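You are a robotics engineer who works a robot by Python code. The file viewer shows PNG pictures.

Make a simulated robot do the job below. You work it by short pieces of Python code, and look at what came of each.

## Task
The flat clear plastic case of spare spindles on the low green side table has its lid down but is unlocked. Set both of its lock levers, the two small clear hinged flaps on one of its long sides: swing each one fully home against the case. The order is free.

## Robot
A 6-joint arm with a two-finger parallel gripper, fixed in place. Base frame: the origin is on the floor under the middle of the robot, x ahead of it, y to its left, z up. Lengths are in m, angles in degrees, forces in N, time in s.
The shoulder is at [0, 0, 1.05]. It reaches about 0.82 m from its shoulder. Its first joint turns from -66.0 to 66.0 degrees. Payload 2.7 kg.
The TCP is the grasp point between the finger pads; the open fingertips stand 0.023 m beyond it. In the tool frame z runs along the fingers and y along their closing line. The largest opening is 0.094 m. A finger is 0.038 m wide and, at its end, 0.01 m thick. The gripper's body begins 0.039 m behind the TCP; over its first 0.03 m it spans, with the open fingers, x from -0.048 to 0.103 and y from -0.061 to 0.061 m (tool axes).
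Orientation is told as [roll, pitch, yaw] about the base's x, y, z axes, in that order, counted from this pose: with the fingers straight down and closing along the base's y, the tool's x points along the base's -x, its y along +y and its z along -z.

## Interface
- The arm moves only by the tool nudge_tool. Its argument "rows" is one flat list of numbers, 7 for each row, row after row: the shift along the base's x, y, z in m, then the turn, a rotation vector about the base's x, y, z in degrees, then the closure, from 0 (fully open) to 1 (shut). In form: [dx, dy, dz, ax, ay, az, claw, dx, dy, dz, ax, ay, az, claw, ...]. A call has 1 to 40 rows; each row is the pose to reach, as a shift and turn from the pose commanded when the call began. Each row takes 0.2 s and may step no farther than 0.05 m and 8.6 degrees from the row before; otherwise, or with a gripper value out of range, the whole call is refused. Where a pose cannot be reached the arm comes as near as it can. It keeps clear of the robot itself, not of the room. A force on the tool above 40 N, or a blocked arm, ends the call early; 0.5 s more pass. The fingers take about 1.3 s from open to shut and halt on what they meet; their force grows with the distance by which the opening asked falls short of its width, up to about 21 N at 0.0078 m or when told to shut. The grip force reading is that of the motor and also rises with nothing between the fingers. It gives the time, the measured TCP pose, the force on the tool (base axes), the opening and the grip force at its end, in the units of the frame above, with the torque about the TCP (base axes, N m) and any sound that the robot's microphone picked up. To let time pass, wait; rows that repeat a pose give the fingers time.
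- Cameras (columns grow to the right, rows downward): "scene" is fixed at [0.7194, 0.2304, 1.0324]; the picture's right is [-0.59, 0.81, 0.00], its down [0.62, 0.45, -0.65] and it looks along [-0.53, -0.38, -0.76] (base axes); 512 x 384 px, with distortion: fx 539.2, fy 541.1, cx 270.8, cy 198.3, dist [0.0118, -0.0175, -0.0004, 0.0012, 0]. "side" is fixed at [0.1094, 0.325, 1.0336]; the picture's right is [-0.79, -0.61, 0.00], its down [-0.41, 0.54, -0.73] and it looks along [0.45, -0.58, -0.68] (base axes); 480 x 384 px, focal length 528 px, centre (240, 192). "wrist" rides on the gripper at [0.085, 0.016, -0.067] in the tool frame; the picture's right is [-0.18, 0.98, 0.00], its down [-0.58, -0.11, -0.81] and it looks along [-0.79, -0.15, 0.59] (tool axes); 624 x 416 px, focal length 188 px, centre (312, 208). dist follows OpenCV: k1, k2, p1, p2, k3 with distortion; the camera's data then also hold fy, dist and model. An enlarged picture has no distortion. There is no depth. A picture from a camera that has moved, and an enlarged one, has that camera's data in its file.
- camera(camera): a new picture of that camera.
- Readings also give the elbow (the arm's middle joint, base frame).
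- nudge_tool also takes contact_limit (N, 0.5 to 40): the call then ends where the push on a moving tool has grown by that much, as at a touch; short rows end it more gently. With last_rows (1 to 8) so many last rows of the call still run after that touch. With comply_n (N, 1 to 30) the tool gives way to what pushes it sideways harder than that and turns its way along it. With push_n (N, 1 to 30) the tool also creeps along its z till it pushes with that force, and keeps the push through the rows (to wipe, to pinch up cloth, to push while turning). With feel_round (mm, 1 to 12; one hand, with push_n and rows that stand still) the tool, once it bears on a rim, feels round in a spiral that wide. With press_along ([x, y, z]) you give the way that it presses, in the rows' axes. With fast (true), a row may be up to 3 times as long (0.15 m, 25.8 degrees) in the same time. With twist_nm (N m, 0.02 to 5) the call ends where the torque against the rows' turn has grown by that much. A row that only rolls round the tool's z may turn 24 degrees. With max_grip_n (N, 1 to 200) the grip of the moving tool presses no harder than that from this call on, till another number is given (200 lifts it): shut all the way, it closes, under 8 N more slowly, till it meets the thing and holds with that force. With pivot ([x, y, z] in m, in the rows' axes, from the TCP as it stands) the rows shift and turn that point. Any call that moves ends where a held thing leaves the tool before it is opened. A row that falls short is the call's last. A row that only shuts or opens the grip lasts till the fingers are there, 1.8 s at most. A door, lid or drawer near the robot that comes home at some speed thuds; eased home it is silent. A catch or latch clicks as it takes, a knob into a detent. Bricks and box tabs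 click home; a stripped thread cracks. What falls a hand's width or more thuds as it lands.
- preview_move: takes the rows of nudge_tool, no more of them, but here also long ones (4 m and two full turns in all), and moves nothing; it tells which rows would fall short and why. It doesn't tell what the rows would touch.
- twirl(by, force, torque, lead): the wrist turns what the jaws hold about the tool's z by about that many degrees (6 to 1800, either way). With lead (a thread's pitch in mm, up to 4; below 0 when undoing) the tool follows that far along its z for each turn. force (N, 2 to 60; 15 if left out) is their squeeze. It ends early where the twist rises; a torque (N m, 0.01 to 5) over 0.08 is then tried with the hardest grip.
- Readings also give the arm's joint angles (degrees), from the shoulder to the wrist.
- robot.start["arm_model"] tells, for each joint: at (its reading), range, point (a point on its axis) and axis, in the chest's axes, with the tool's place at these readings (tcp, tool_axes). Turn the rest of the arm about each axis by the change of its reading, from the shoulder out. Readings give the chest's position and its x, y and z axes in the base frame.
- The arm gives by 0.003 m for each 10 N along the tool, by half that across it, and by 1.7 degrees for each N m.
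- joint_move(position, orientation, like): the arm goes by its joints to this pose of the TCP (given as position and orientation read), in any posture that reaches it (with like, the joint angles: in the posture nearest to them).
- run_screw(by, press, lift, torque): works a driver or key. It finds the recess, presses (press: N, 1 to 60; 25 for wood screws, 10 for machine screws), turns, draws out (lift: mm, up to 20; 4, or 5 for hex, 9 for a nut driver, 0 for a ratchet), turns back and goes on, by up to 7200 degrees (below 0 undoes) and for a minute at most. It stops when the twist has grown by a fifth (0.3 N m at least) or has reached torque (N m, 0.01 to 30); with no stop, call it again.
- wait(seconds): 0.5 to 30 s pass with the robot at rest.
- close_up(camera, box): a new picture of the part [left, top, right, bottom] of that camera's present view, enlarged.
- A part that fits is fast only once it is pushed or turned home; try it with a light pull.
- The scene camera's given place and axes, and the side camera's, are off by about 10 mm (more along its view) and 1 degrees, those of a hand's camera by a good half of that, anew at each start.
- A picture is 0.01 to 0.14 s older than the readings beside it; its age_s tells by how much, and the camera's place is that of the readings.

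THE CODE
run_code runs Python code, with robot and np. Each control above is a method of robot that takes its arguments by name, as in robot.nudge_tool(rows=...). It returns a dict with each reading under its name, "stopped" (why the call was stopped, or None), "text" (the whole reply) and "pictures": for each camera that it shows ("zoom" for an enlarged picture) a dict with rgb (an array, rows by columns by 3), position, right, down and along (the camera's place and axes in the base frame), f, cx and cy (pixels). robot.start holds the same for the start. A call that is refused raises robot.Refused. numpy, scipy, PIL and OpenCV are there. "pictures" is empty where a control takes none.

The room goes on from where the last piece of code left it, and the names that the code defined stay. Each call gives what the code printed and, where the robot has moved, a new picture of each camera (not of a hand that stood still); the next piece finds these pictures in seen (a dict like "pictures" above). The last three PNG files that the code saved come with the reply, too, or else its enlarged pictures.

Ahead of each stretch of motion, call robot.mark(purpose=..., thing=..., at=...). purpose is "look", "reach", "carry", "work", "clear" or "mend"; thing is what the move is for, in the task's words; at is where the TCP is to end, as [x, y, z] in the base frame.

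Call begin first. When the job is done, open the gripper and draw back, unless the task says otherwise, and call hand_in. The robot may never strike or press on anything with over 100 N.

Request:
begin()

```text
The code runs in /workdir/runs/start0.
t: 0.0
position: [0.4066, -0.1193, 0.6535]
orientation: [0.1, 0.0, 0.0]
force: [-0.1, -0.9, -0.1]
moment: [-0.01, 0.0, -0.01]
width: 0.0939
gripper_force: 0.0
joint angles: [9.8, 70.8, 0.0, 94.3, -0.1, 14.9, -9.7]
elbow: [0.3073, -0.0521, 1.1287]
chest position: [0.0015, -0.0006, 1.0503]
chest axes: [[1.0, 0.0, 0.0], [0.0, 1.0, 0.0], [0.0, 0.0, 1.0]]
at 0 s; pictures: scene, wrist, side
```

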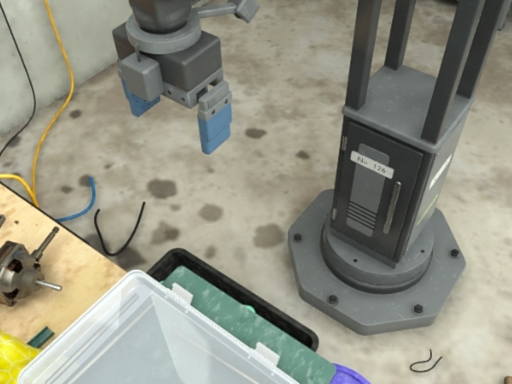

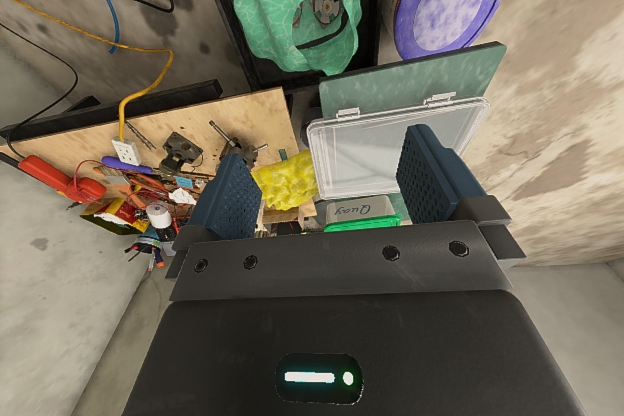

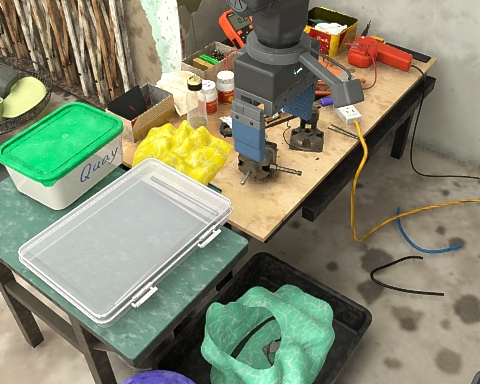

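```python
from PIL import Image
import json
print(robot.start.keys())
print(robot.start['text'])
print(robot.start['arm_model'])
for k,p in robot.start['pictures'].items():
    print(k,{a:b for a,b in p.items() if a!='rgb'})
def save(p,name): Image.fromarray(p['rgb']).save(name)
z1=robot.close_up(camera='side',box=[110,200,250,330]); 
print(z1['text']); print(z1['pictures'].keys())
z1=z1['pictures']['zoom']; print({a:b for a,b in z1.items() if a!='rgb'}, z1['rgb'].shape)
z2=robot.close_up(camera='scene',box=[140,255,310,384])['pictures']['zoom']
z3=robot.close_up(camera='wrist',box=[300,60,500,200])['pictures']['zoom']
save(z1,'a.png');save(z2,'b.png');save(z3,'c.png')
```

```text
dict_keys(['stopped', 'text', 't', 'position', 'orientation', 'force', 'moment', 'width', 'gripper_force', 'joint angles', 'elbow', 'chest position', 'chest axes', 'pictures', 'arm_model'])
t: 0.0
position: [0.4066, -0.1193, 0.6535]
orientation: [0.1, 0.0, 0.0]
force: [-0.1, -0.9, -0.1]
moment: [-0.01, 0.0, -0.01]
width: 0.0939
gripper_force: 0.0
joint angles: [9.8, 70.8, 0.0, 94.3, -0.1, 14.9, -9.7]
elbow: [0.3073, -0.0521, 1.1287]
chest position: [0.0015, -0.0006, 1.0503]
chest axes: [[1.0, 0.0, 0.0], [0.0, 1.0, 0.0], [0.0, 0.0, 1.0]]
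{'at': [9.75, 70.81, 0.0, 94.32, -0.09, 14.88, -9.67], 'range': [[-64.0, 64.0], [-84.0, 118.0], [0.0, 0.0], [2.0, 147.0], [-164.0, 164.0], [-115.0, 115.0], [-172.0, 172.0]], 'point': [[0.0, 0.0, -0.117], [0.0, 0.0, 0.0], [0.0894, -0.0154, 0.0316], [0.307, -0.0528, 0.0786], [0.3598, -0.0618, -0.0132], [0.4067, -0.1192, -0.2235], [0.4067, -0.1193, -0.2885]], 'axis': [[0.0, 0.0, -1.0], [0.1694, 0.9855, 0.0], [0.0, 0.0, 0.0], [0.1694, 0.9855, 0.0], [0.253, -0.0435, -0.9665], [0.168, 0.9858, -0.0004], [-0.0001, -0.0004, -1.0]], 'slides': [False, False, False, False, False, False, False], 'tcp': [0.4067, -0.1193, -0.3955], 'tool_axes': [[-1.0, -0.0001, 0.0001], [-0.0001, 1.0, -0.0004], [-0.0001, -0.0004, -1.0]]}
scene {'position': array([0.7194, 0.2304, 1.0324]), 'right': array([-0.5862,  0.8102,  0.    ]), 'down': array([ 0.6157,  0.4454, -0.6501]), 'along': array([-0.5267, -0.381 , -0.7599]), 'f': 539.2, 'cx': 270.8, 'cy': 198.3, 'fy': 541.1, 'dist': array([ 0.0118, -0.0175, -0.0004,  0.0012,  0.    ]), 'model': 'radial', 'age_s': 0.021}
wrist {'position': array([ 0.3201, -0.103 ,  0.7218]), 'right': array([ 0.185 ,  0.9827, -0.0013]), 'down': array([ 0.5812, -0.1084,  0.8064]), 'along': array([ 0.7924, -0.15  , -0.5913]), 'f': 187.5, 'cx': 312.0, 'cy': 208.0, 'age_s': 0.032}
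side {'position': array([0.1094, 0.325 , 1.0336]), 'right': array([-0.7928, -0.6094,  0.    ]), 'down': array([-0.414 ,  0.5386, -0.7338]), 'along': array([ 0.4472, -0.5818, -0.6793]), 'f': 527.5, 'cx': 240.0, 'cy': 192.0, 'age_s': 0.049}
2.95 times; it has an f, cx and cy of its own
dict_keys(['zoom'])
{'position': array([0.1094, 0.325 , 1.0336]), 'right': array([-0.7928, -0.6094,  0.    ]), 'down': array([-0.414 ,  0.5386, -0.7338]), 'along': array([ 0.4472, -0.5818, -0.6793]), 'f': 1558.2, 'cx': 417.2, 'cy': -23.6, 'age_s': 0.049} (384, 480, 3)
at 0 s; pictures: a.png, b.png, c.png
```

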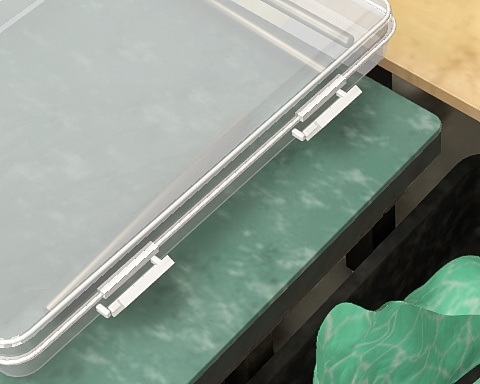

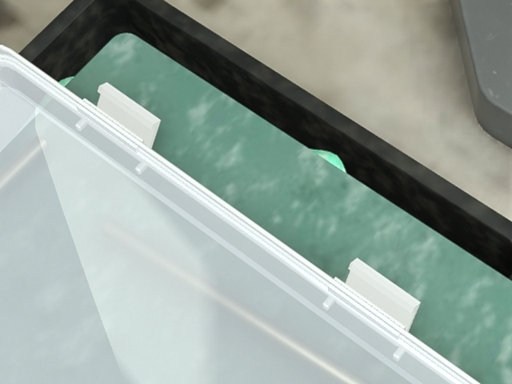

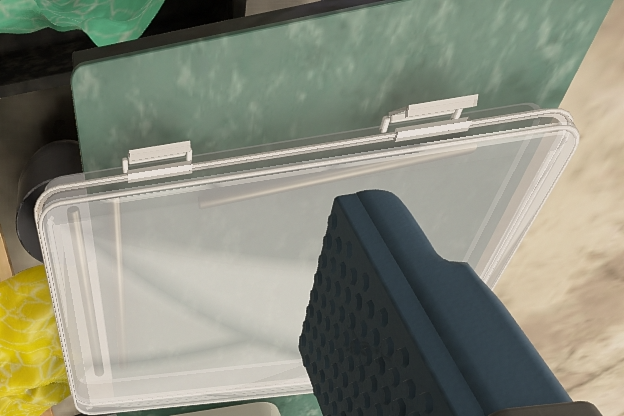

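```python
def cu(cam,box,name=None,scale=2):
    z=robot.close_up(camera=cam,box=box)['pictures']['zoom']
    if name:
        im=Image.fromarray(z['rgb']); im=im.resize((im.width*scale,im.height*scale),Image.LANCZOS); im.save(name)
    print(cam,box,z['f'],z['cx'],z['cy'],z['rgb'].shape)
    return z
sA=cu('side',[115,272,175,320],'a.png')
cA=cu('scene',[235,330,299,378],'b.png')
wA=cu('wrist',[410,80,470,120],'c.png')
```

```text
side [115, 272, 175, 320] 4220.1 1000.0 -640.0 (384, 480, 3)
scene [235, 330, 299, 378] 4311.1 286.9 -1047.6 (384, 512, 3)
wrist [410, 80, 470, 120] 1949.9 -1019.2 1331.2 (416, 624, 3)
at 0 s; pictures: a.png, b.png, c.png
```

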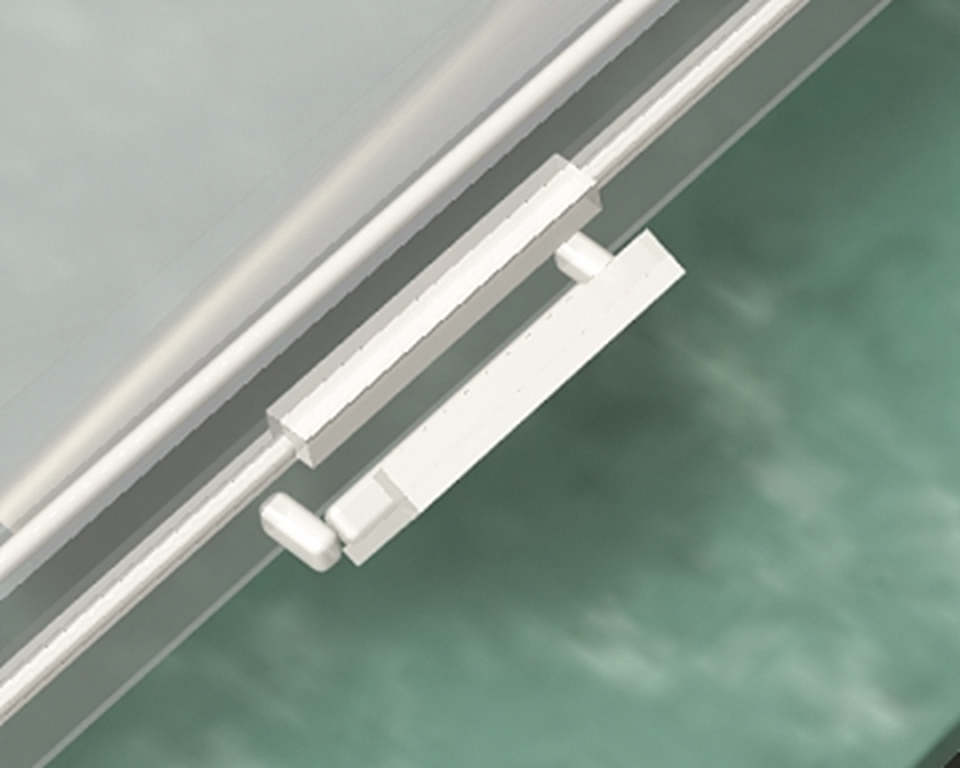

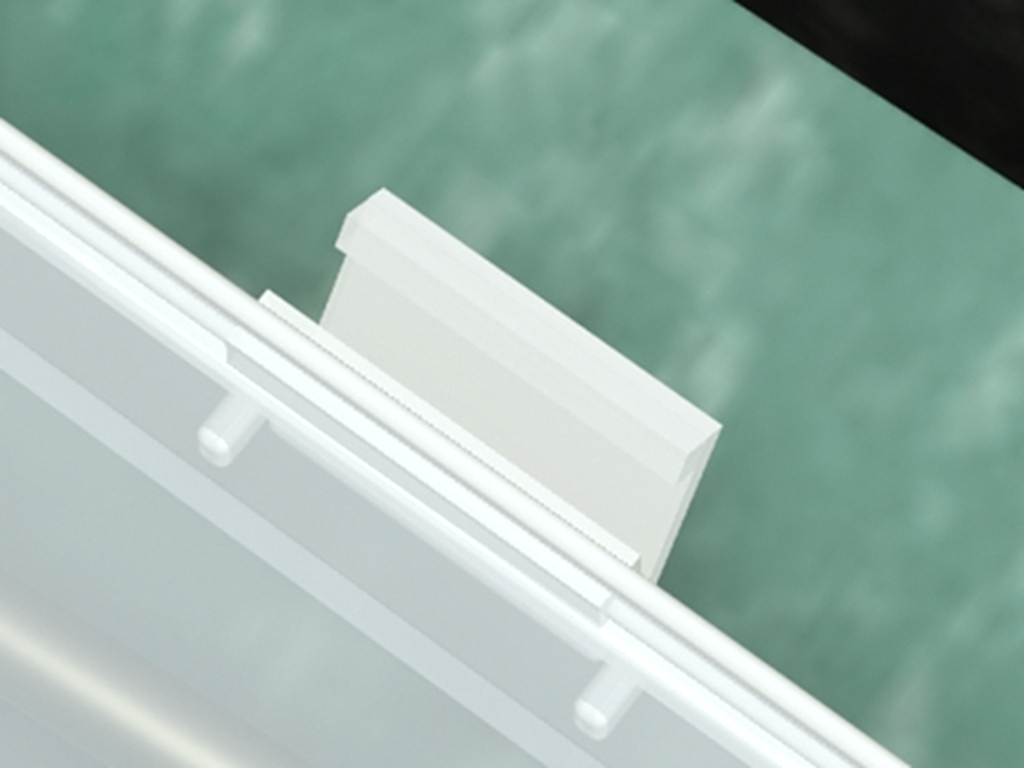

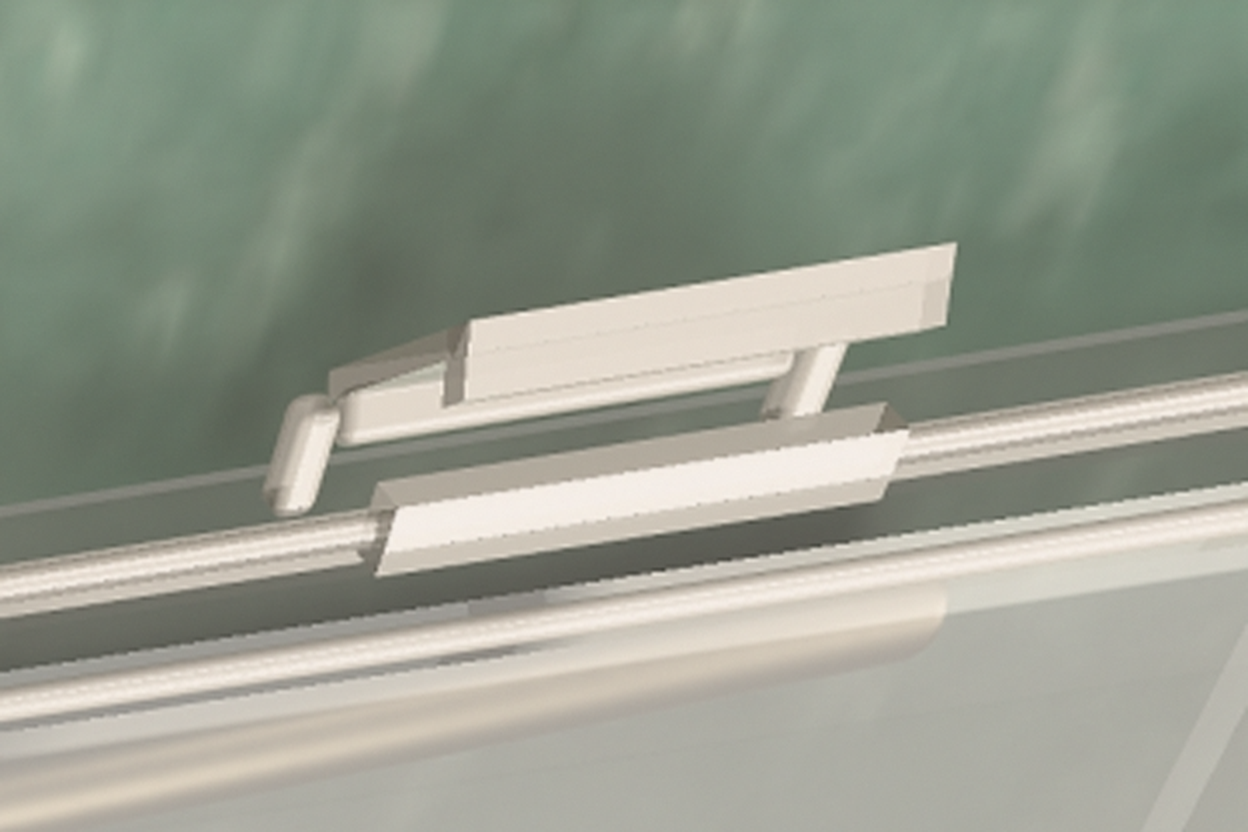

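```python
sB=cu('side',[180,212,240,260],'a.png')
cB=cu('scene',[150,272,214,320],'b.png')
wB=cu('wrist',[320,94,380,134],'c.png')
```

```text
side [180, 212, 240, 260] 4220.1 480.0 -160.0 (384, 480, 3)
scene [150, 272, 214, 320] 4311.1 966.1 -586.7 (384, 512, 3)
wrist [320, 94, 380, 134] 1949.9 -83.2 1185.6 (416, 624, 3)
at 0 s; pictures: a.png, b.png, c.png
```

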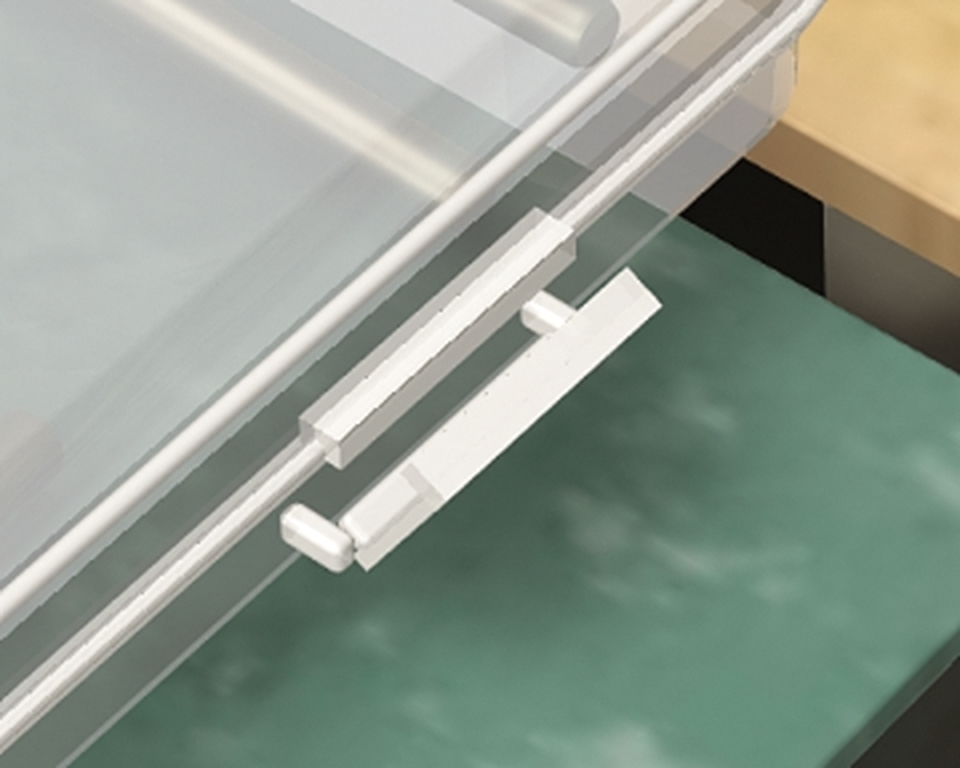

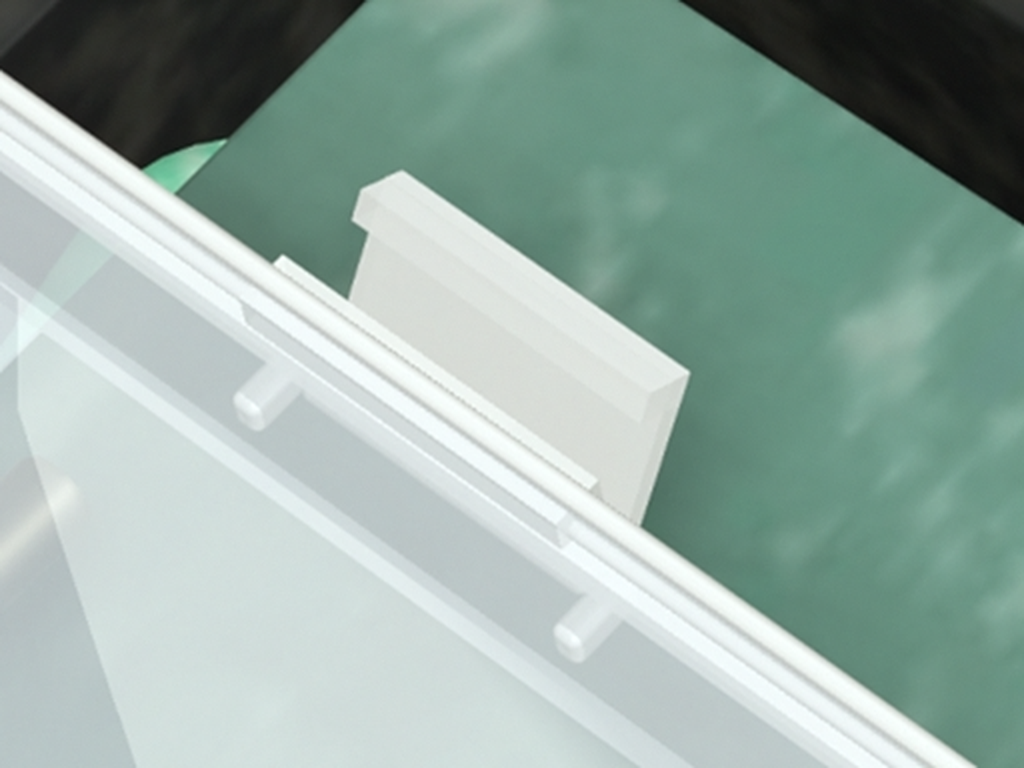

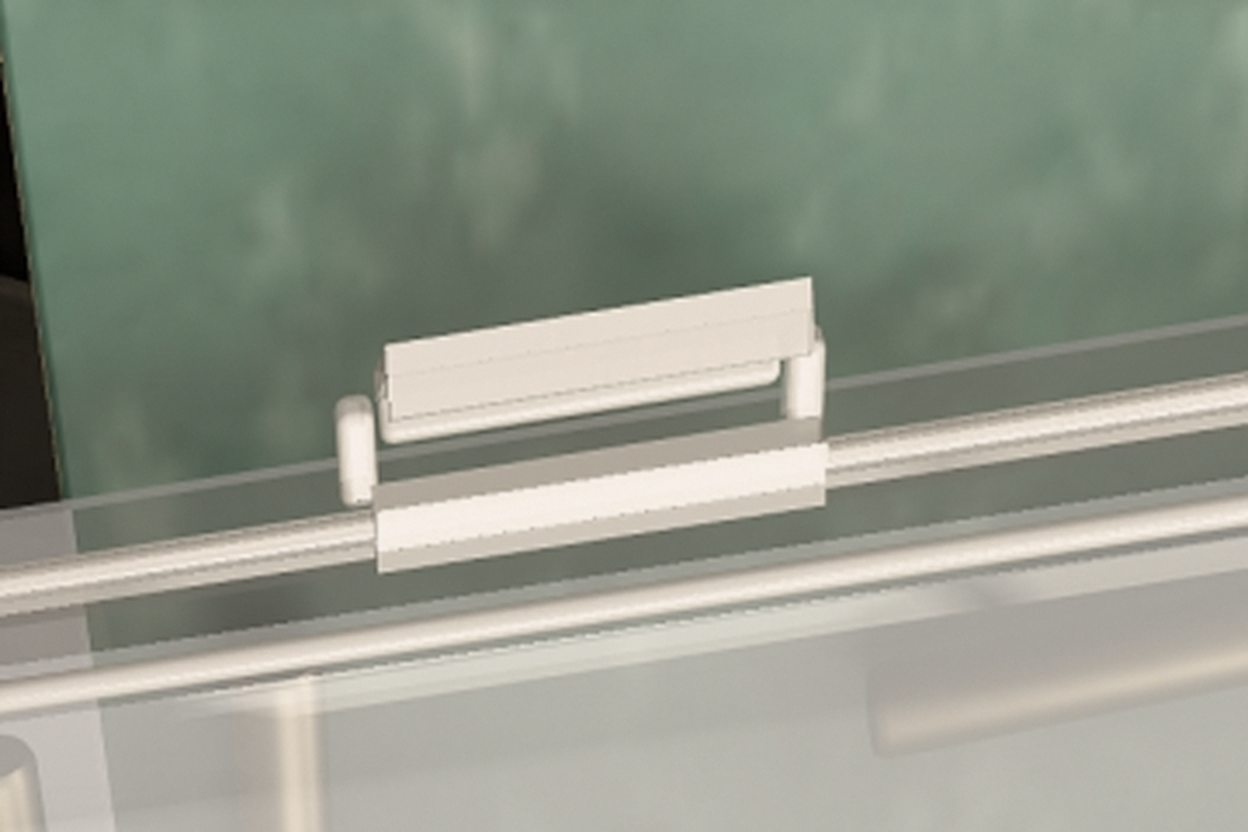

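```python
sG=cu('side',[215,80,335,176],'a.png')
cG=cu('scene',[110,60,246,162],'b.png')
wG=cu('wrist',[180,90,510,310],'c.png')
```

```text
side [215, 80, 335, 176] 2110.1 100.0 448.0 (384, 480, 3)
scene [110, 60, 246, 162] 2030.2 605.4 519.2 (384, 512, 3)
wrist [180, 90, 510, 310] 354.5 249.6 223.1 (416, 624, 3)
at 0 s; pictures: a.png, b.png, c.png
```

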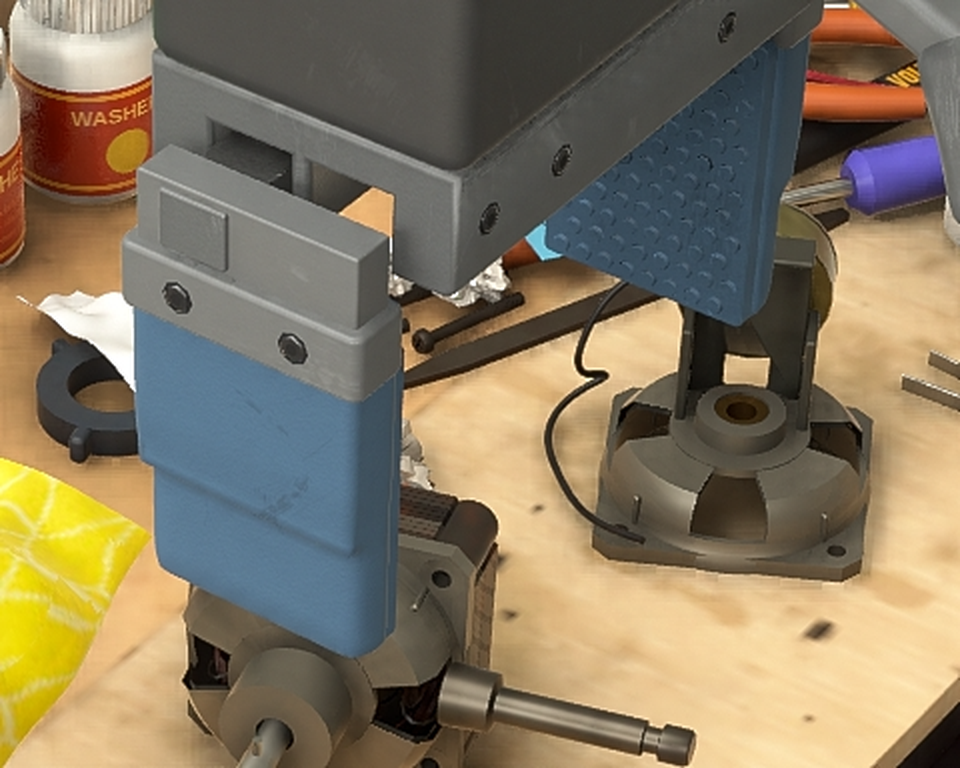

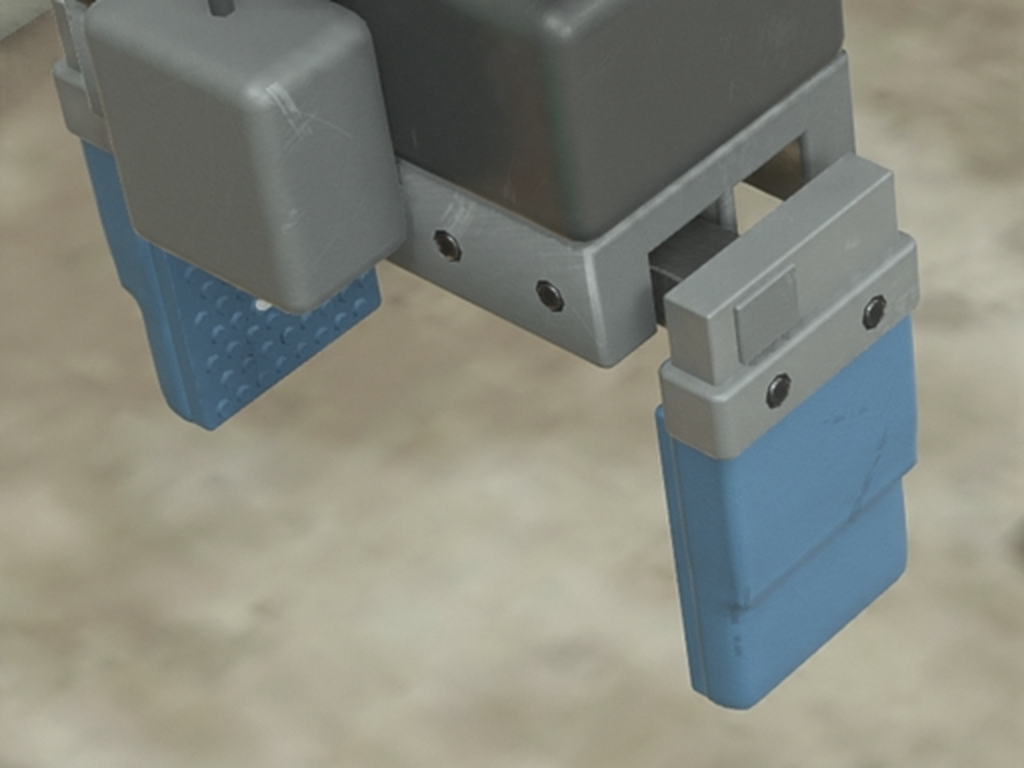

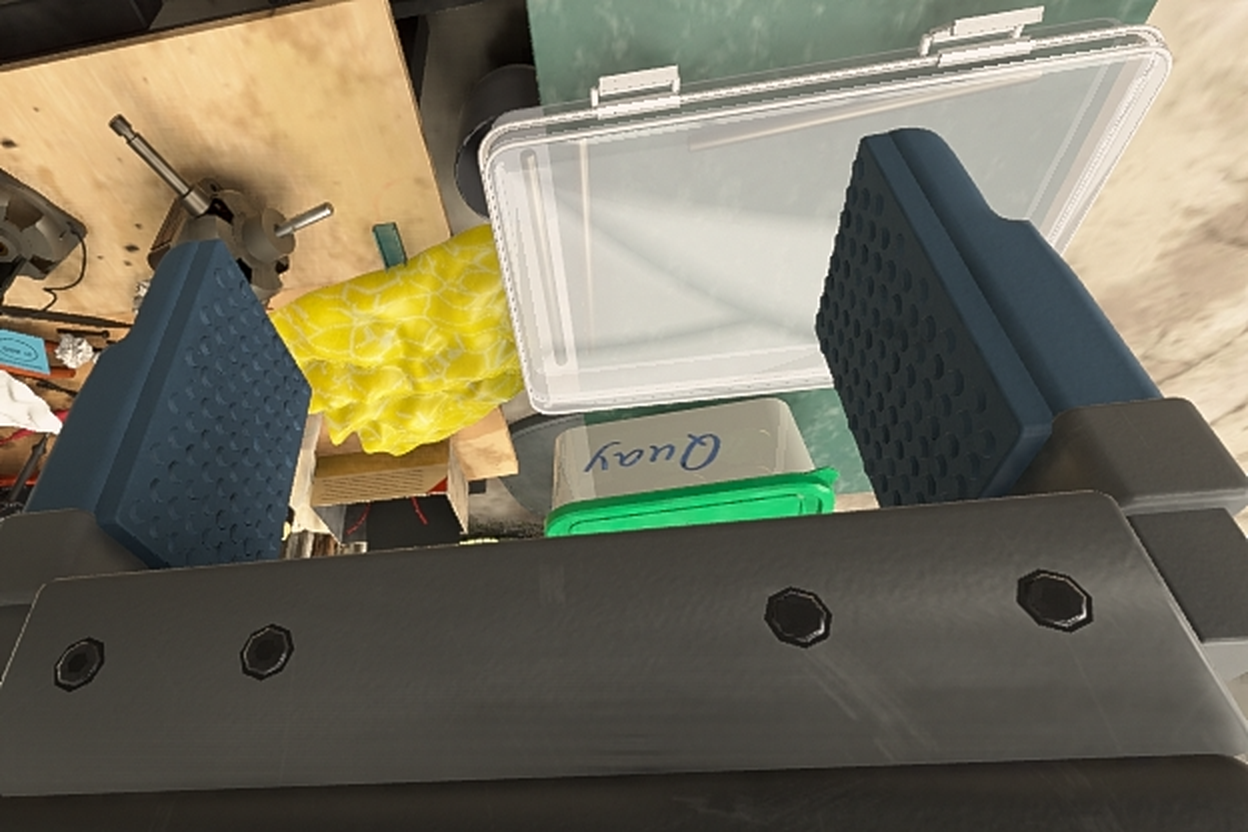

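```python
sC=cu('side',[0,140,280,364],'a.png')
cC=cu('scene',[0,200,245,384],'b.png')
wC=cu('wrist',[260,30,560,230],'c.png')
```

```text
side [0, 140, 280, 364] 904.3 411.4 89.1 (384, 480, 3)
scene [0, 200, 245, 384] 1126.4 565.7 -3.1 (384, 512, 3)
wrist [260, 30, 560, 230] 390.0 108.2 370.2 (416, 624, 3)
at 0 s; pictures: a.png, b.png, c.png
```

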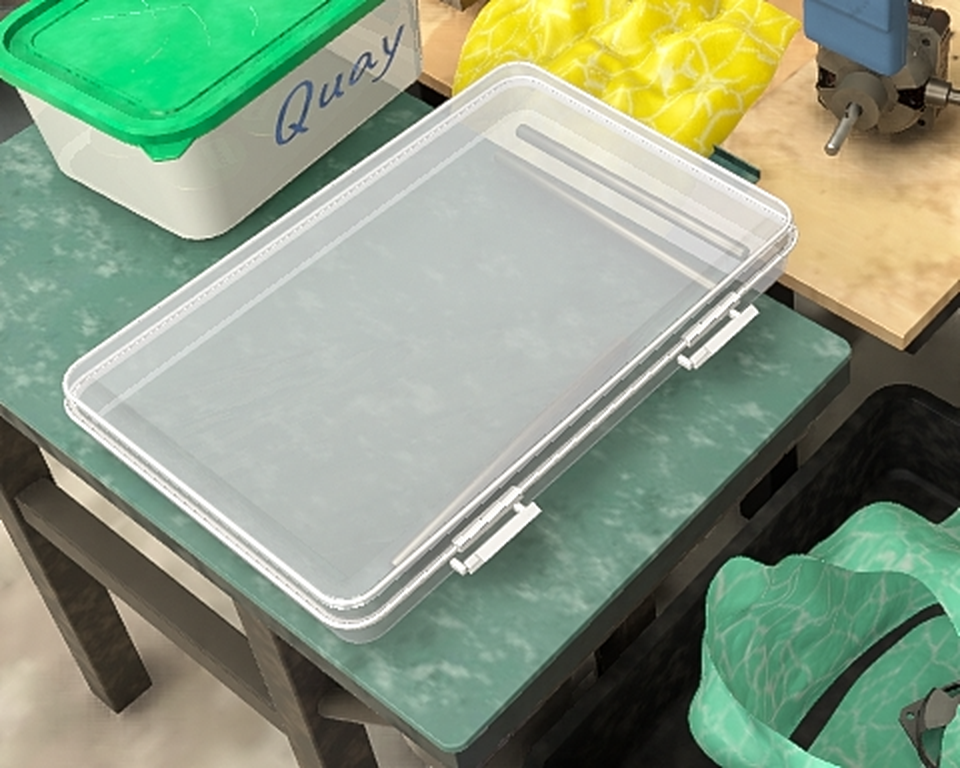

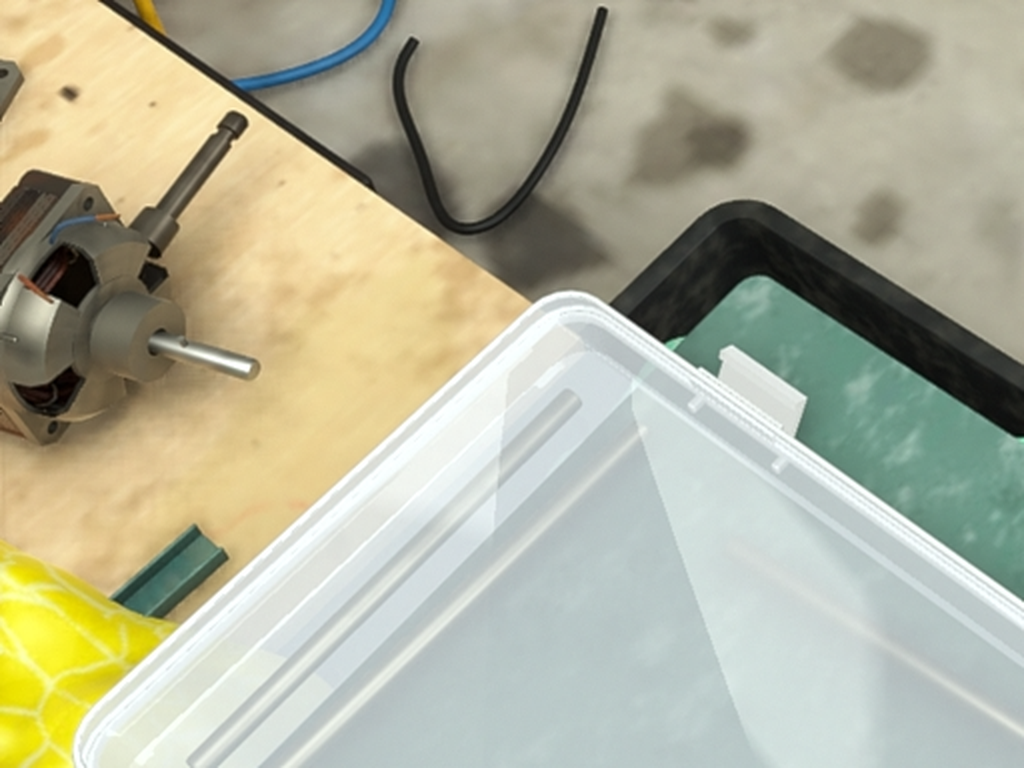

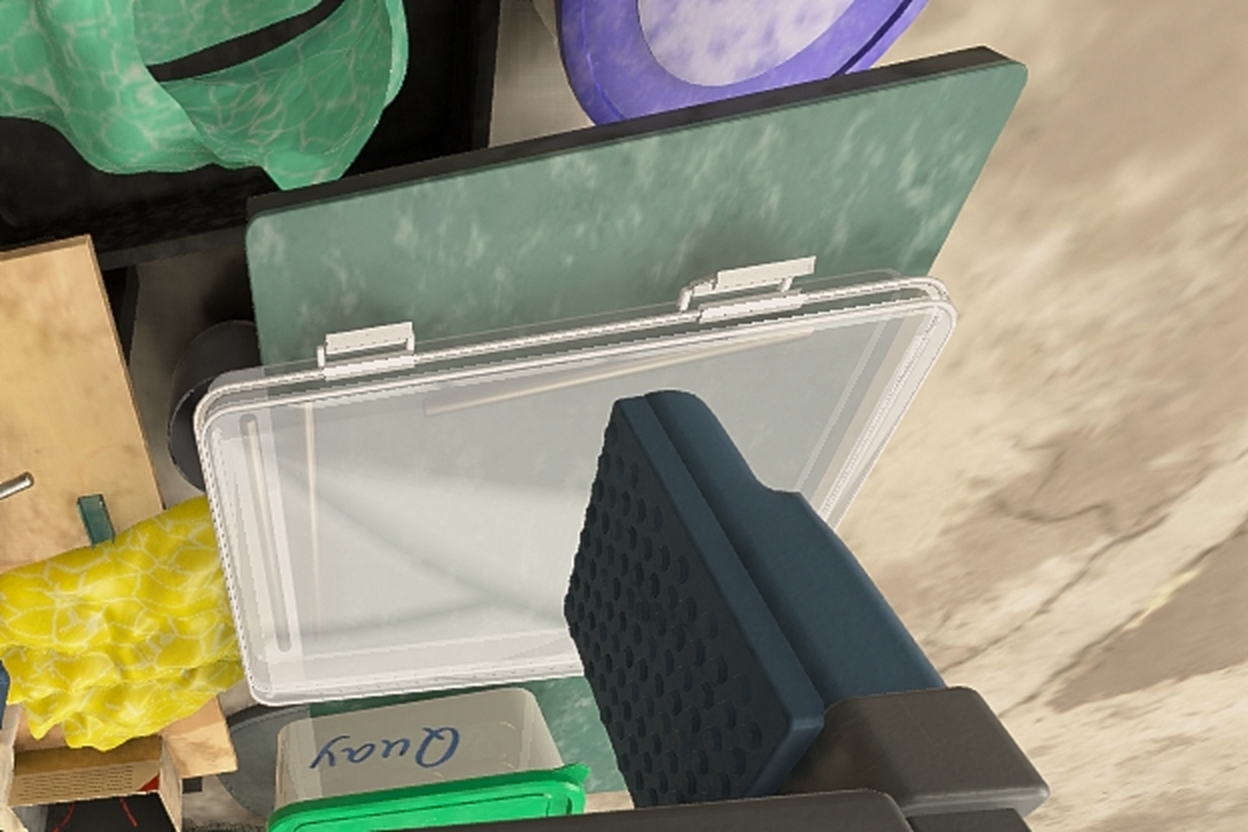

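```python
from scipy.optimize import least_squares
from scipy.spatial.transform import Rotation as Rot
def ob(cam,z,u,v,s=2): return (cam,z,u/s,v/s)
S,C,W='side','scene','wrist'
obs={
'A_to+':[ob(S,sA,417,517),ob(C,cA,721,427),ob(W,wA,957,242)],
'A_to-':[ob(S,sA,686,271),ob(C,cA,384,187),ob(W,wA,470,321)],
'A_ti+':[ob(S,sA,384,468),ob(C,cA,686,456),ob(W,wA,945,324)],
'A_ti-':[ob(S,sA,647,229),ob(C,cA,348,215),ob(W,wA,465,401)],
'A_ledge+':[ob(S,sA,307,440),ob(C,cA,640,557),ob(W,wA,908,432)],
'A_ledge-':[ob(S,sA,597,181),ob(C,cA,267,290),ob(W,wA,395,508)],
'A_ledgeb+':[ob(S,sA,313,467),ob(W,wA,886,402)],
'A_lug+':[ob(S,sA,278,512),ob(C,cA,594,716)],
'A_lug-':[ob(S,sA,572,252),ob(C,cA,215,444),ob(W,wA,288,494)],
'B_to+':[ob(S,sB,444,500),ob(C,cB,690,373),ob(W,wB,811,277)],
'B_to-':[ob(S,sB,663,306),ob(C,cB,403,170),ob(W,wB,386,345)],
'B_ti+':[ob(S,sB,412,461),ob(C,cB,650,394),ob(W,wB,813,354)],
'B_ti-':[ob(S,sB,627,267),ob(C,cB,360,190),ob(W,wB,391,422)],
'B_ledge+':[ob(S,sB,337,441),ob(C,cB,598,482),ob(W,wB,828,443)],
'B_ledge-':[ob(S,sB,573,233),ob(C,cB,282,255),ob(W,wB,377,512)],
'B_lug+':[ob(S,sB,295,521),ob(C,cB,572,641)],
'B_lug-':[ob(S,sB,537,308),ob(C,cB,251,409),ob(W,wB,358,490)],
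'f--':[ob(S,sG,738,326),ob(C,cG,381,303),ob(W,wG,220,241)],
'f+-':[ob(S,sG,546,249),ob(C,cG,212,431),ob(W,wG,311,388)],
'f-+':[ob(S,sG,397,630),ob(W,wG,863,137)],
'f++':[ob(C,cG,694,690),ob(W,wG,816,328)],
'fs+':[ob(S,sG,177,297),ob(C,cG,779,390)],
'fs-':[ob(S,sG,292,348),ob(C,cG,875,312)],
'bs1':[ob(S,sG,489,217),ob(W,wG,1055,600)],
'bs2':[ob(S,sG,561,159),ob(W,wG,798,616)],
'bs3':[ob(S,sG,727,27),ob(W,wG,266,651)],
'sh1':[ob(S,sG,690,745),ob(C,cC,237,118),ob(W,wG,118,122)],
'ply':[ob(S,sC,903,340),ob(W,wC,88,236)],
'sh2':[ob(S,sC,832,150),ob(C,cC,253,369),ob(W,wG,329,208)],
}
T0=np.array(robot.start['position'])
known={'f--':T0+[-0.0185,-0.047,-0.0225],'f+-':T0+[0.0185,-0.047,-0.0225],'f-+':T0+[-0.0185,0.047,-0.0225],'f++':T0+[0.0185,0.047,-0.0225]}
def camRP(z,d=np.zeros(6)):
    R=np.array([z['right'],z['down'],z['along']]).T
    return R@Rot.from_rotvec(d[3:]).as_matrix(), np.array(z['position'])+R@d[:3]
def proj(z,X,d=np.zeros(6)):
    R,p=camRP(z,d); c=(np.array(X)-p)@R
    return np.stack([z['f']*c[...,0]/c[...,2]+z['cx'],z.get('fy',z['f'])*c[...,1]/c[...,2]+z['cy']],-1)
def ray(z,u,v,d=np.zeros(6)):
    R,p=camRP(z,d); r=R@np.array([(u-z['cx'])/z['f'],(v-z['cy'])/z.get('fy',z['f']),1]); return p,r/np.linalg.norm(r)
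def tri(o,D=None):
    A=np.zeros((3,3));b=np.zeros(3)
    for cam,z,u,v in o:
        p,r=ray(z,u,v,np.zeros(6) if D is None else D[cam]); M=np.eye(3)-np.outer(r,r);A+=M;b+=M@p
    return np.linalg.solve(A,b)
def BA(obs,known,extra=None):
    names=list(obs)
    x0=np.concatenate([np.zeros(18)]+[tri(obs[n]) if len(obs[n])>1 else known[n] for n in names])
    def unp(x): return {S:x[:6],C:x[6:12],W:x[12:18]},{n:x[18+3*i:21+3*i] for i,n in enumerate(names)}
    def res(x):
        D,P=unp(x);r=[]
        for n in names:
            for cam,z,u,v in obs[n]:
                r+=list((proj(z,P[n],D[cam])-[u,v])/1.5)
            if n in known: r+=list((P[n]-known[n])/0.001)
        for c,k in((S,1),(C,1),(W,.6)):
            r+=list(D[c][:3]/(0.008*k))+list(D[c][3:]/np.radians(0.8*k))
        if extra: r+=extra(P)
        return np.array(r)
    s=least_squares(res,x0,loss='soft_l1',x_scale=0.001)
    D,P=unp(s.x)
    for c in D: print(c,np.round(D[c][:3]*1000,1),np.round(np.degrees(D[c][3:]),2))
    for n in names: print(n,np.round(P[n],4),[np.round(np.linalg.norm(proj(z,P[n],D[cam])-[u,v]),1) for cam,z,u,v in obs[n]])
    return D,P
def extra(P):
    return [(P['A_ledge+'][2]-P['B_ledge-'][2])/0.0003,((P['fs+'][0]+P['fs-'][0])/2-T0[0])/0.0005,((P['bs2'][1]+P['bs3'][1])/2-T0[1])/0.0005]
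np.set_printoptions(suppress=True,legacy='1.25') if np.__version__>='2' else np.set_printoptions(suppress=True)
D,P=BA(obs,known,extra)
```

```text
side [-7.6  0.9  8.2] [-0.4  -0.04  0.49]
scene [ 0.8 -1.3  2.2] [ 0.39 -0.03  0.2 ]
wrist [-6.4  5.2  5.6] [-0.24  0.13 -0.22]
A_to+ [0.4847 0.0742 0.422 ] [1.7, 1.5, 0.0]
A_to- [0.484  0.0421 0.4223] [0.1, 0.5, 0.3]
A_ti+ [0.489  0.0739 0.4247] [0.9, 0.8, 0.7]
A_ti- [0.4884 0.0421 0.4249] [0.2, 0.2, 0.2]
A_ledge+ [0.4971 0.0752 0.4235] [0.5, 0.9, 0.8]
A_ledge- [0.4963 0.0403 0.4234] [0.3, 0.3, 0.3]
A_ledgeb+ [0.4969 0.0753 0.4196] [0.5, 0.4]
A_lug+ [0.5034 0.0757 0.4078] [0.6, 0.5]
A_lug- [0.5027 0.0398 0.4074] [0.4, 0.6, 0.4]
B_to+ [ 0.4822 -0.0654  0.4222] [1.5, 0.2, 0.9]
B_to- [ 0.4814 -0.0973  0.4222] [0.2, 0.1, 0.2]
B_ti+ [ 0.4865 -0.0655  0.4248] [0.3, 0.6, 0.4]
B_ti- [ 0.4859 -0.0974  0.4248] [0.4, 0.1, 0.3]
B_ledge+ [ 0.4945 -0.0641  0.4235] [0.6, 0.1, 0.4]
B_ledge- [ 0.4937 -0.0989  0.4235] [1.2, 1.1, 0.3]
B_lug+ [ 0.501  -0.0637  0.4078] [0.5, 0.5]
B_lug- [ 0.5003 -0.0997  0.4076] [1.1, 0.2, 0.8]
f-- [ 0.3882 -0.1668  0.6312] [0.6, 0.1, 0.9]
f+- [ 0.4249 -0.1668  0.6308] [0.4, 0.2, 0.7]
f-+ [ 0.3879 -0.0718  0.6312] [0.8, 0.8]
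f++ [ 0.4252 -0.0717  0.6309] [0.2, 0.2]
fs+ [ 0.4165 -0.0573  0.6865] [0.1, 0.1]
fs- [ 0.3966 -0.0572  0.6864] [0.0, 0.0]
bs1 [ 0.3804 -0.0802  0.7017] [0.5, 0.3]
bs2 [ 0.3805 -0.0978  0.7016] [0.7, 0.4]
bs3 [ 0.3804 -0.1407  0.7016] [0.2, 0.1]
sh1 [ 0.4914 -0.3515  0.3585] [0.6, 0.3, 0.9]
ply [ 0.4689 -0.1986  0.3201] [1.4, 0.9]
sh2 [ 0.5613 -0.2578  0.361 ] [0.2, 0.1, 0.2]
at 0 s; pictures: none, as the robot has not moved
```

```python
e=P['A_ledge+']-P['B_ledge-']; e[2]=0; e/=np.linalg.norm(e); n=np.array([e[1],-e[0],0]); print(e,n,np.degrees(np.arctan2(n[1],n[0])))
O=(P['A_ledge+']+P['A_ledge-'])/2; O[2]=0
def line2d(o,e=e,n=n):
    A=[];b=[]
    for cam,z,u,v in o:
        p,r=ray(z,u,v,D[cam]); m=np.cross(r,e); m/=np.linalg.norm(m)
        A.append([m@n,m[2]]); b.append(m@(p-O))
    A=np.array(A);b=np.array(b); x=np.linalg.lstsq(A,b,rcond=None)[0]; return np.round(x,4),np.round((A@x-b)*1000,2)
print('rim tube',line2d([ob(S,sA,0,570),ob(S,sA,645,0),ob(C,cA,0,135),ob(C,cA,885,768),ob(W,wA,0,708),ob(W,wA,1248,510),ob(S,sB,0,603),ob(S,sB,690,0),ob(C,cB,0,88),ob(C,cB,950,768)]))
print('seam tube',line2d([ob(S,sA,0,703),ob(S,sA,785,0),ob(C,cA,0,228),ob(W,wA,0,585),ob(W,wA,1248,390)]))
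print('bottom edge',line2d([ob(S,sA,40,765),ob(S,sA,885,0),ob(C,cA,0,350),ob(C,cA,570,768),ob(W,wA,0,512),ob(W,wA,1248,316)]))
print('lug outer',[(np.round([(X-O)@n,(X-O)@e,X[2]],4)) for X in [tri([ob(S,sA,320,550),ob(W,wA,828,338)],D)]])
for k in P:
    if k[0] in 'AB': print(k,np.round([(P[k]-O)@n,(P[k]-O)@e,P[k][2]],4))
print('table corner -y',tri([ob(S,sC,850,347),ob(C,cC,757,275),ob(W,wC,251,222)],D))
print('table corner +y',tri([ob(S,sC,452,752),ob(W,wC,1024,66)],D))
def onz(cam,z,u,v,h,s=2):
    p,r=ray(z,u/s,v/s,D[cam]); return p+r*(h-p[2])/r[2]
def one(cam,z,u,v,ee,s=2):
    p,r=ray(z,u/s,v/s,D[cam]); X=p+r*(ee-(p-O)@e)/(r@e); return np.round([(X-O)@n,X[2]],4)
print('flap bottom outer',one(S,sA,358,566,0.016),'bottom inner',one(S,sA,343,548,0.016),'hinge',one(S,sA,345,525,0.0145),'lug outer',one(S,sA,320,550,0.018))
for uv in [(343,606),(66,385),(515,64),(791,212)]: print('lid corner',onz(S,sC,*uv,0.434))
print('quay',onz(S,sC,205,240,0.395),onz(S,sC,415,85,0.395))
```

```text
[0.01928917 0.99981395 0.        ] [ 0.99981395 -0.01928917  0.        ] -1.1052568549142927
rim tube (array([0.0054, 0.4323]), array([ 0.34,  0.18,  0.1 ,  0.12, -0.21,  0.42, -0.48, -0.24, -0.12,
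       -0.11]))
seam tube (array([0.0055, 0.416 ]), array([-0.08, -0.28, -0.03,  0.13,  0.24]))
bottom edge (array([0.0081, 0.4004]), array([ 0.09, -0.19,  0.08, -0.09,  0.06,  0.04]))
lug outer [array([0.0006, 0.0184, 0.4079])]
A_to+ [-0.0123  0.0162  0.422 ]
A_to- [-0.0124 -0.0159  0.4223]
A_ti+ [-0.008   0.016   0.4247]
A_ti- [-0.008  -0.0158  0.4249]
A_ledge+ [0.0001 0.0175 0.4235]
A_ledge- [-0.0001 -0.0175  0.4234]
A_ledgeb+ [-0.0001  0.0175  0.4196]
A_lug+ [0.0064 0.0181 0.4078]
A_lug- [ 0.0064 -0.0179  0.4074]
B_to+ [-0.0122 -0.1234  0.4222]
B_to- [-0.0123 -0.1553  0.4222]
B_ti+ [-0.0078 -0.1235  0.4248]
B_ti- [-0.0078 -0.1553  0.4248]
B_ledge+ [ 0.0002 -0.1219  0.4235]
B_ledge- [ 0.0001 -0.1567  0.4235]
B_lug+ [ 0.0066 -0.1214  0.4078]
B_lug- [ 0.0066 -0.1574  0.4076]
table corner -y [ 0.44730151 -0.12100415  0.39962913]
table corner +y [0.44858756 0.13228504 0.39612344]
flap bottom outer [-0.0009  0.4039] bottom inner [0.0007 0.4052] hinge [0.0019 0.4059] lug outer [0.0012 0.4067]
lid corner [0.50666797 0.12590958 0.434     ]
lid corner [0.68583806 0.1223741  0.434     ]
lid corner [ 0.68328358 -0.14874519  0.434     ]
lid corner [ 0.50236413 -0.14790947  0.434     ]
quay [0.74733586 0.01042106 0.395     ] [ 0.75131293 -0.13455301  0.395     ]
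at 0 s; pictures: none, as the robot has not moved
```

```python
Z=np.array([0,0,1.])
R0=np.diag([-1.,1,-1])
def Rof(r): return Rot.from_euler('xyz',r['orientation'],degrees=True).as_matrix()@R0
def frame(th,sg=1):
    t=np.radians(th); c=np.cos(t)*n+np.sin(t)*Z; z=np.sin(t)*n-np.cos(t)*Z
    y=-sg*c; return np.array([np.cross(y,z),y,z]).T,c,z
def pt(nn,ee,zz): return O+nn*n+ee*e+zz*Z
def claw(w): return float(np.clip(1-w/0.094,0,1))
def path(p0,Ra,w0,p1,Rb,w1,N,via=None):
    rv=Rot.from_matrix(Rb@Ra.T).as_rotvec(degrees=True); rows=[]
    for i in range(1,N+1):
        s=0.5-0.5*np.cos(np.pi*i/N)
        p=p0+(p1-p0)*s if via is None else (1-s)**2*p0+2*s*(1-s)*via+s*s*p1
        rows+=list(p-p0)+list(rv*s)+[claw(w0+(w1-w0)*s)]
    return [float(x) for x in rows]
eA,eB=0.0,-0.1393
for th in (20,23,26):
  for sg in (1,-1):
    for ee in (eB,eA):
        R,c,z=frame(th,sg); wf=0.0115/np.sin(np.radians(th))
        L=pt(-0.0026,ee,0.4215)+wf*c
        tcp=L-0.023*z-(wf-0.004)/2*c-0.004*Z
        r=robot.preview_move(rows=path(T0,Rof(robot.start),.094,tcp,R,wf,18))
        print(th,sg,ee,np.round(tcp,4),round(wf,4),r['text'])
```

```text
20 1 -0.1393 [ 0.5012 -0.0816  0.4455] 0.0336 would fall short: row 7, 8, 9, 10, 11, 12, 13, 14, 15, 16 (row 7: the arm can't take that pose from this posture; short by 0.004 m and 2.0 degrees; another posture of the arm reaches the last pose)
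20 1 0.0 [0.5039 0.0576 0.4455] 0.0336 would fall short: row 7 (row 7: the arm can't take that pose from this posture; short by 0.01 m and 4.0 degrees; another posture of the arm reaches the last pose)
20 -1 -0.1393 [ 0.5012 -0.0816  0.4455] 0.0336 every row is in reach
20 -1 0.0 [0.5039 0.0576 0.4455] 0.0336 would fall short: row 14, 15, 16, 17, 18 (row 14: the arm can't take that pose from this posture; short by 0.017 m and 6.0 degrees; another posture of the arm reaches the last pose)
23 1 -0.1393 [ 0.4978 -0.0816  0.4452] 0.0294 would fall short: row 7, 8, 9, 10, 11, 12, 13, 14, 15, 16, 17, 18 (row 7: the arm can't take that pose from this posture; short by 0.009 m and 4.0 degrees; another posture of the arm reaches the last pose)
23 1 0.0 [0.5005 0.0577 0.4452] 0.0294 would fall short: row 7 (row 7: the arm can't take that pose from this posture; short by 0.022 m and 8.0 degrees; another posture of the arm reaches the last pose)
23 -1 -0.1393 [ 0.4978 -0.0816  0.4452] 0.0294 every row is in reach
23 -1 0.0 [0.5005 0.0577 0.4452] 0.0294 would fall short: row 14, 15, 16, 17, 18 (row 14: the arm can't take that pose from this posture; short by 0.016 m and 6.0 degrees; another posture of the arm reaches the last pose)
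26 1 -0.1393 [ 0.4949 -0.0815  0.4448] 0.0262 would fall short: row 6, 7, 8, 9, 10, 11, 12, 13, 14, 15 (row 6: the arm can't take that pose from this posture; short by 0.009 m and 4.0 degrees; another posture of the arm reaches the last pose)
26 1 0.0 [0.4976 0.0578 0.4448] 0.0262 would fall short: row 6, 7, 8, 9, 10, 11, 12, 13, 14, 15, 16, 17, 18 (row 6: the arm can't take that pose from this posture; short by 0.017 m and 6.0 degrees; another posture of the arm reaches the last pose)
26 -1 -0.1393 [ 0.4949 -0.0815  0.4448] 0.0262 every row is in reach
26 -1 0.0 [0.4976 0.0578 0.4448] 0.0262 would fall short: row 14, 15, 16, 17, 18 (row 14: the arm can't take that pose from this posture; short by 0.006 m and 2.0 degrees; another posture of the arm reaches the last pose)
at 0 s; pictures: scene, wrist, side
```

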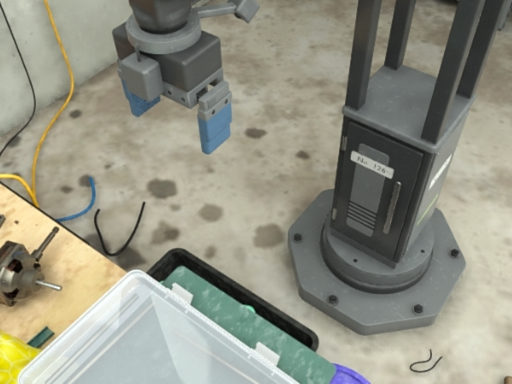

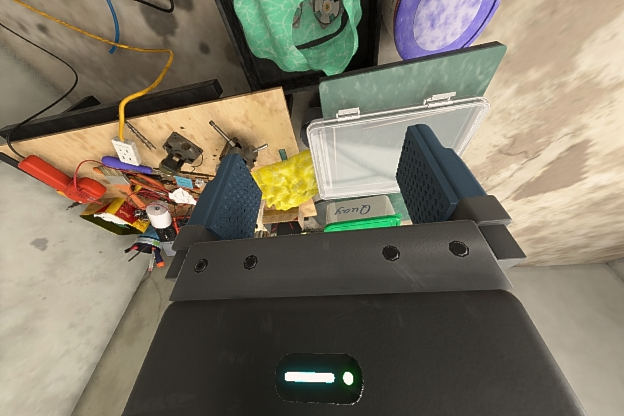

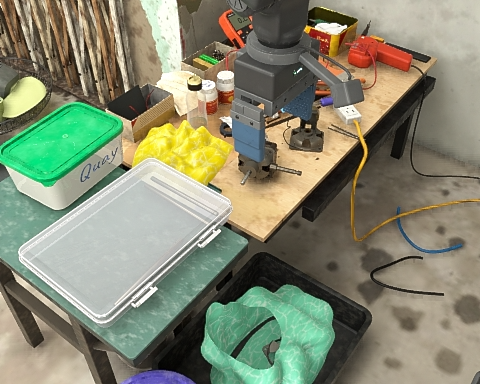

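```python
am=robot.start['arm_model']; CH=np.array(robot.start['chest position'])
q0=np.array(am['at']); idx=[0,1,3,4,5,6]
def fk(q):
    p=np.array(am['tcp']);R=np.array(am['tool_axes']).T
    for j in reversed(idx):
        a=np.array(am['axis'][j]);a=a/np.linalg.norm(a);o=np.array(am['point'][j])
        Rj=Rot.from_rotvec(a*np.radians(q[j]-q0[j])).as_matrix(); p=o+Rj@(p-o);R=Rj@R
    return p+CH,R
lo=np.array([am['range'][j][0] for j in idx]);hi=np.array([am['range'][j][1] for j in idx])
def ik(p,R,qs):
    def f(x):
        q=np.zeros(7);q[idx]=x;pp,RR=fk(q)
        return np.concatenate([(pp-p)*1000,Rot.from_matrix(RR@R.T).as_rotvec()*200])
    s=least_squares(f,np.clip(np.array(qs)[idx],lo+.01,hi-.01),bounds=(lo,hi),max_nfev=60);q=np.zeros(7);q[idx]=s.x;return q,np.linalg.norm(s.fun)
rng=np.random.default_rng(0)
def allik(p,R):
    sol=[]
    for j5 in (-150,-90,-30,30,90,150):
      for j6 in (-25,25):
        for j7 in (-90,90):
            q,er=ik(p,R,[0,100,0,40,j5,j6,j7])
            if er<.5 and not any(np.abs(q-s).max()<2 for s in sol): sol.append(q)
    return sol
for th in (15,20,26):
  for sg in (1,-1):
    for ee in (eB,eA):
        R,c,z=frame(th,sg); wf=0.0115/np.sin(np.radians(th))
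        L=pt(-0.0026,ee,0.4215)+wf*c
        tcp=L-0.023*z-(wf)/2*c
        print(th,sg,ee,[list(np.round(q[idx]).astype(int)) for q in allik(tcp,R)])
```

```text
15 1 -0.1393 []
15 1 0.0 []
15 -1 -0.1393 []
15 -1 0.0 []
20 1 -0.1393 [[7, 114, 47, -53, -2, -42], [4, 116, 36, 7, 8, -100]]
20 1 0.0 [[-4, 114, 47, -129, 2, 44]]
20 -1 -0.1393 [[7, 114, 47, -53, -2, 138], [4, 116, 36, 7, 8, 80]]
20 -1 0.0 [[-4, 114, 47, -129, 2, -136]]
26 1 -0.1393 [[4, 114, 46, -12, -7, -81], [6, 115, 37, 45, 3, -140]]
26 1 0.0 [[-3, 115, 37, 135, -3, 139]]
26 -1 -0.1393 [[4, 114, 46, -12, -7, 99], [6, 115, 37, 45, 3, 40]]
26 -1 0.0 [[-3, 115, 37, 135, -3, -41]]
at 0 s; pictures: none, as the robot has not moved
```

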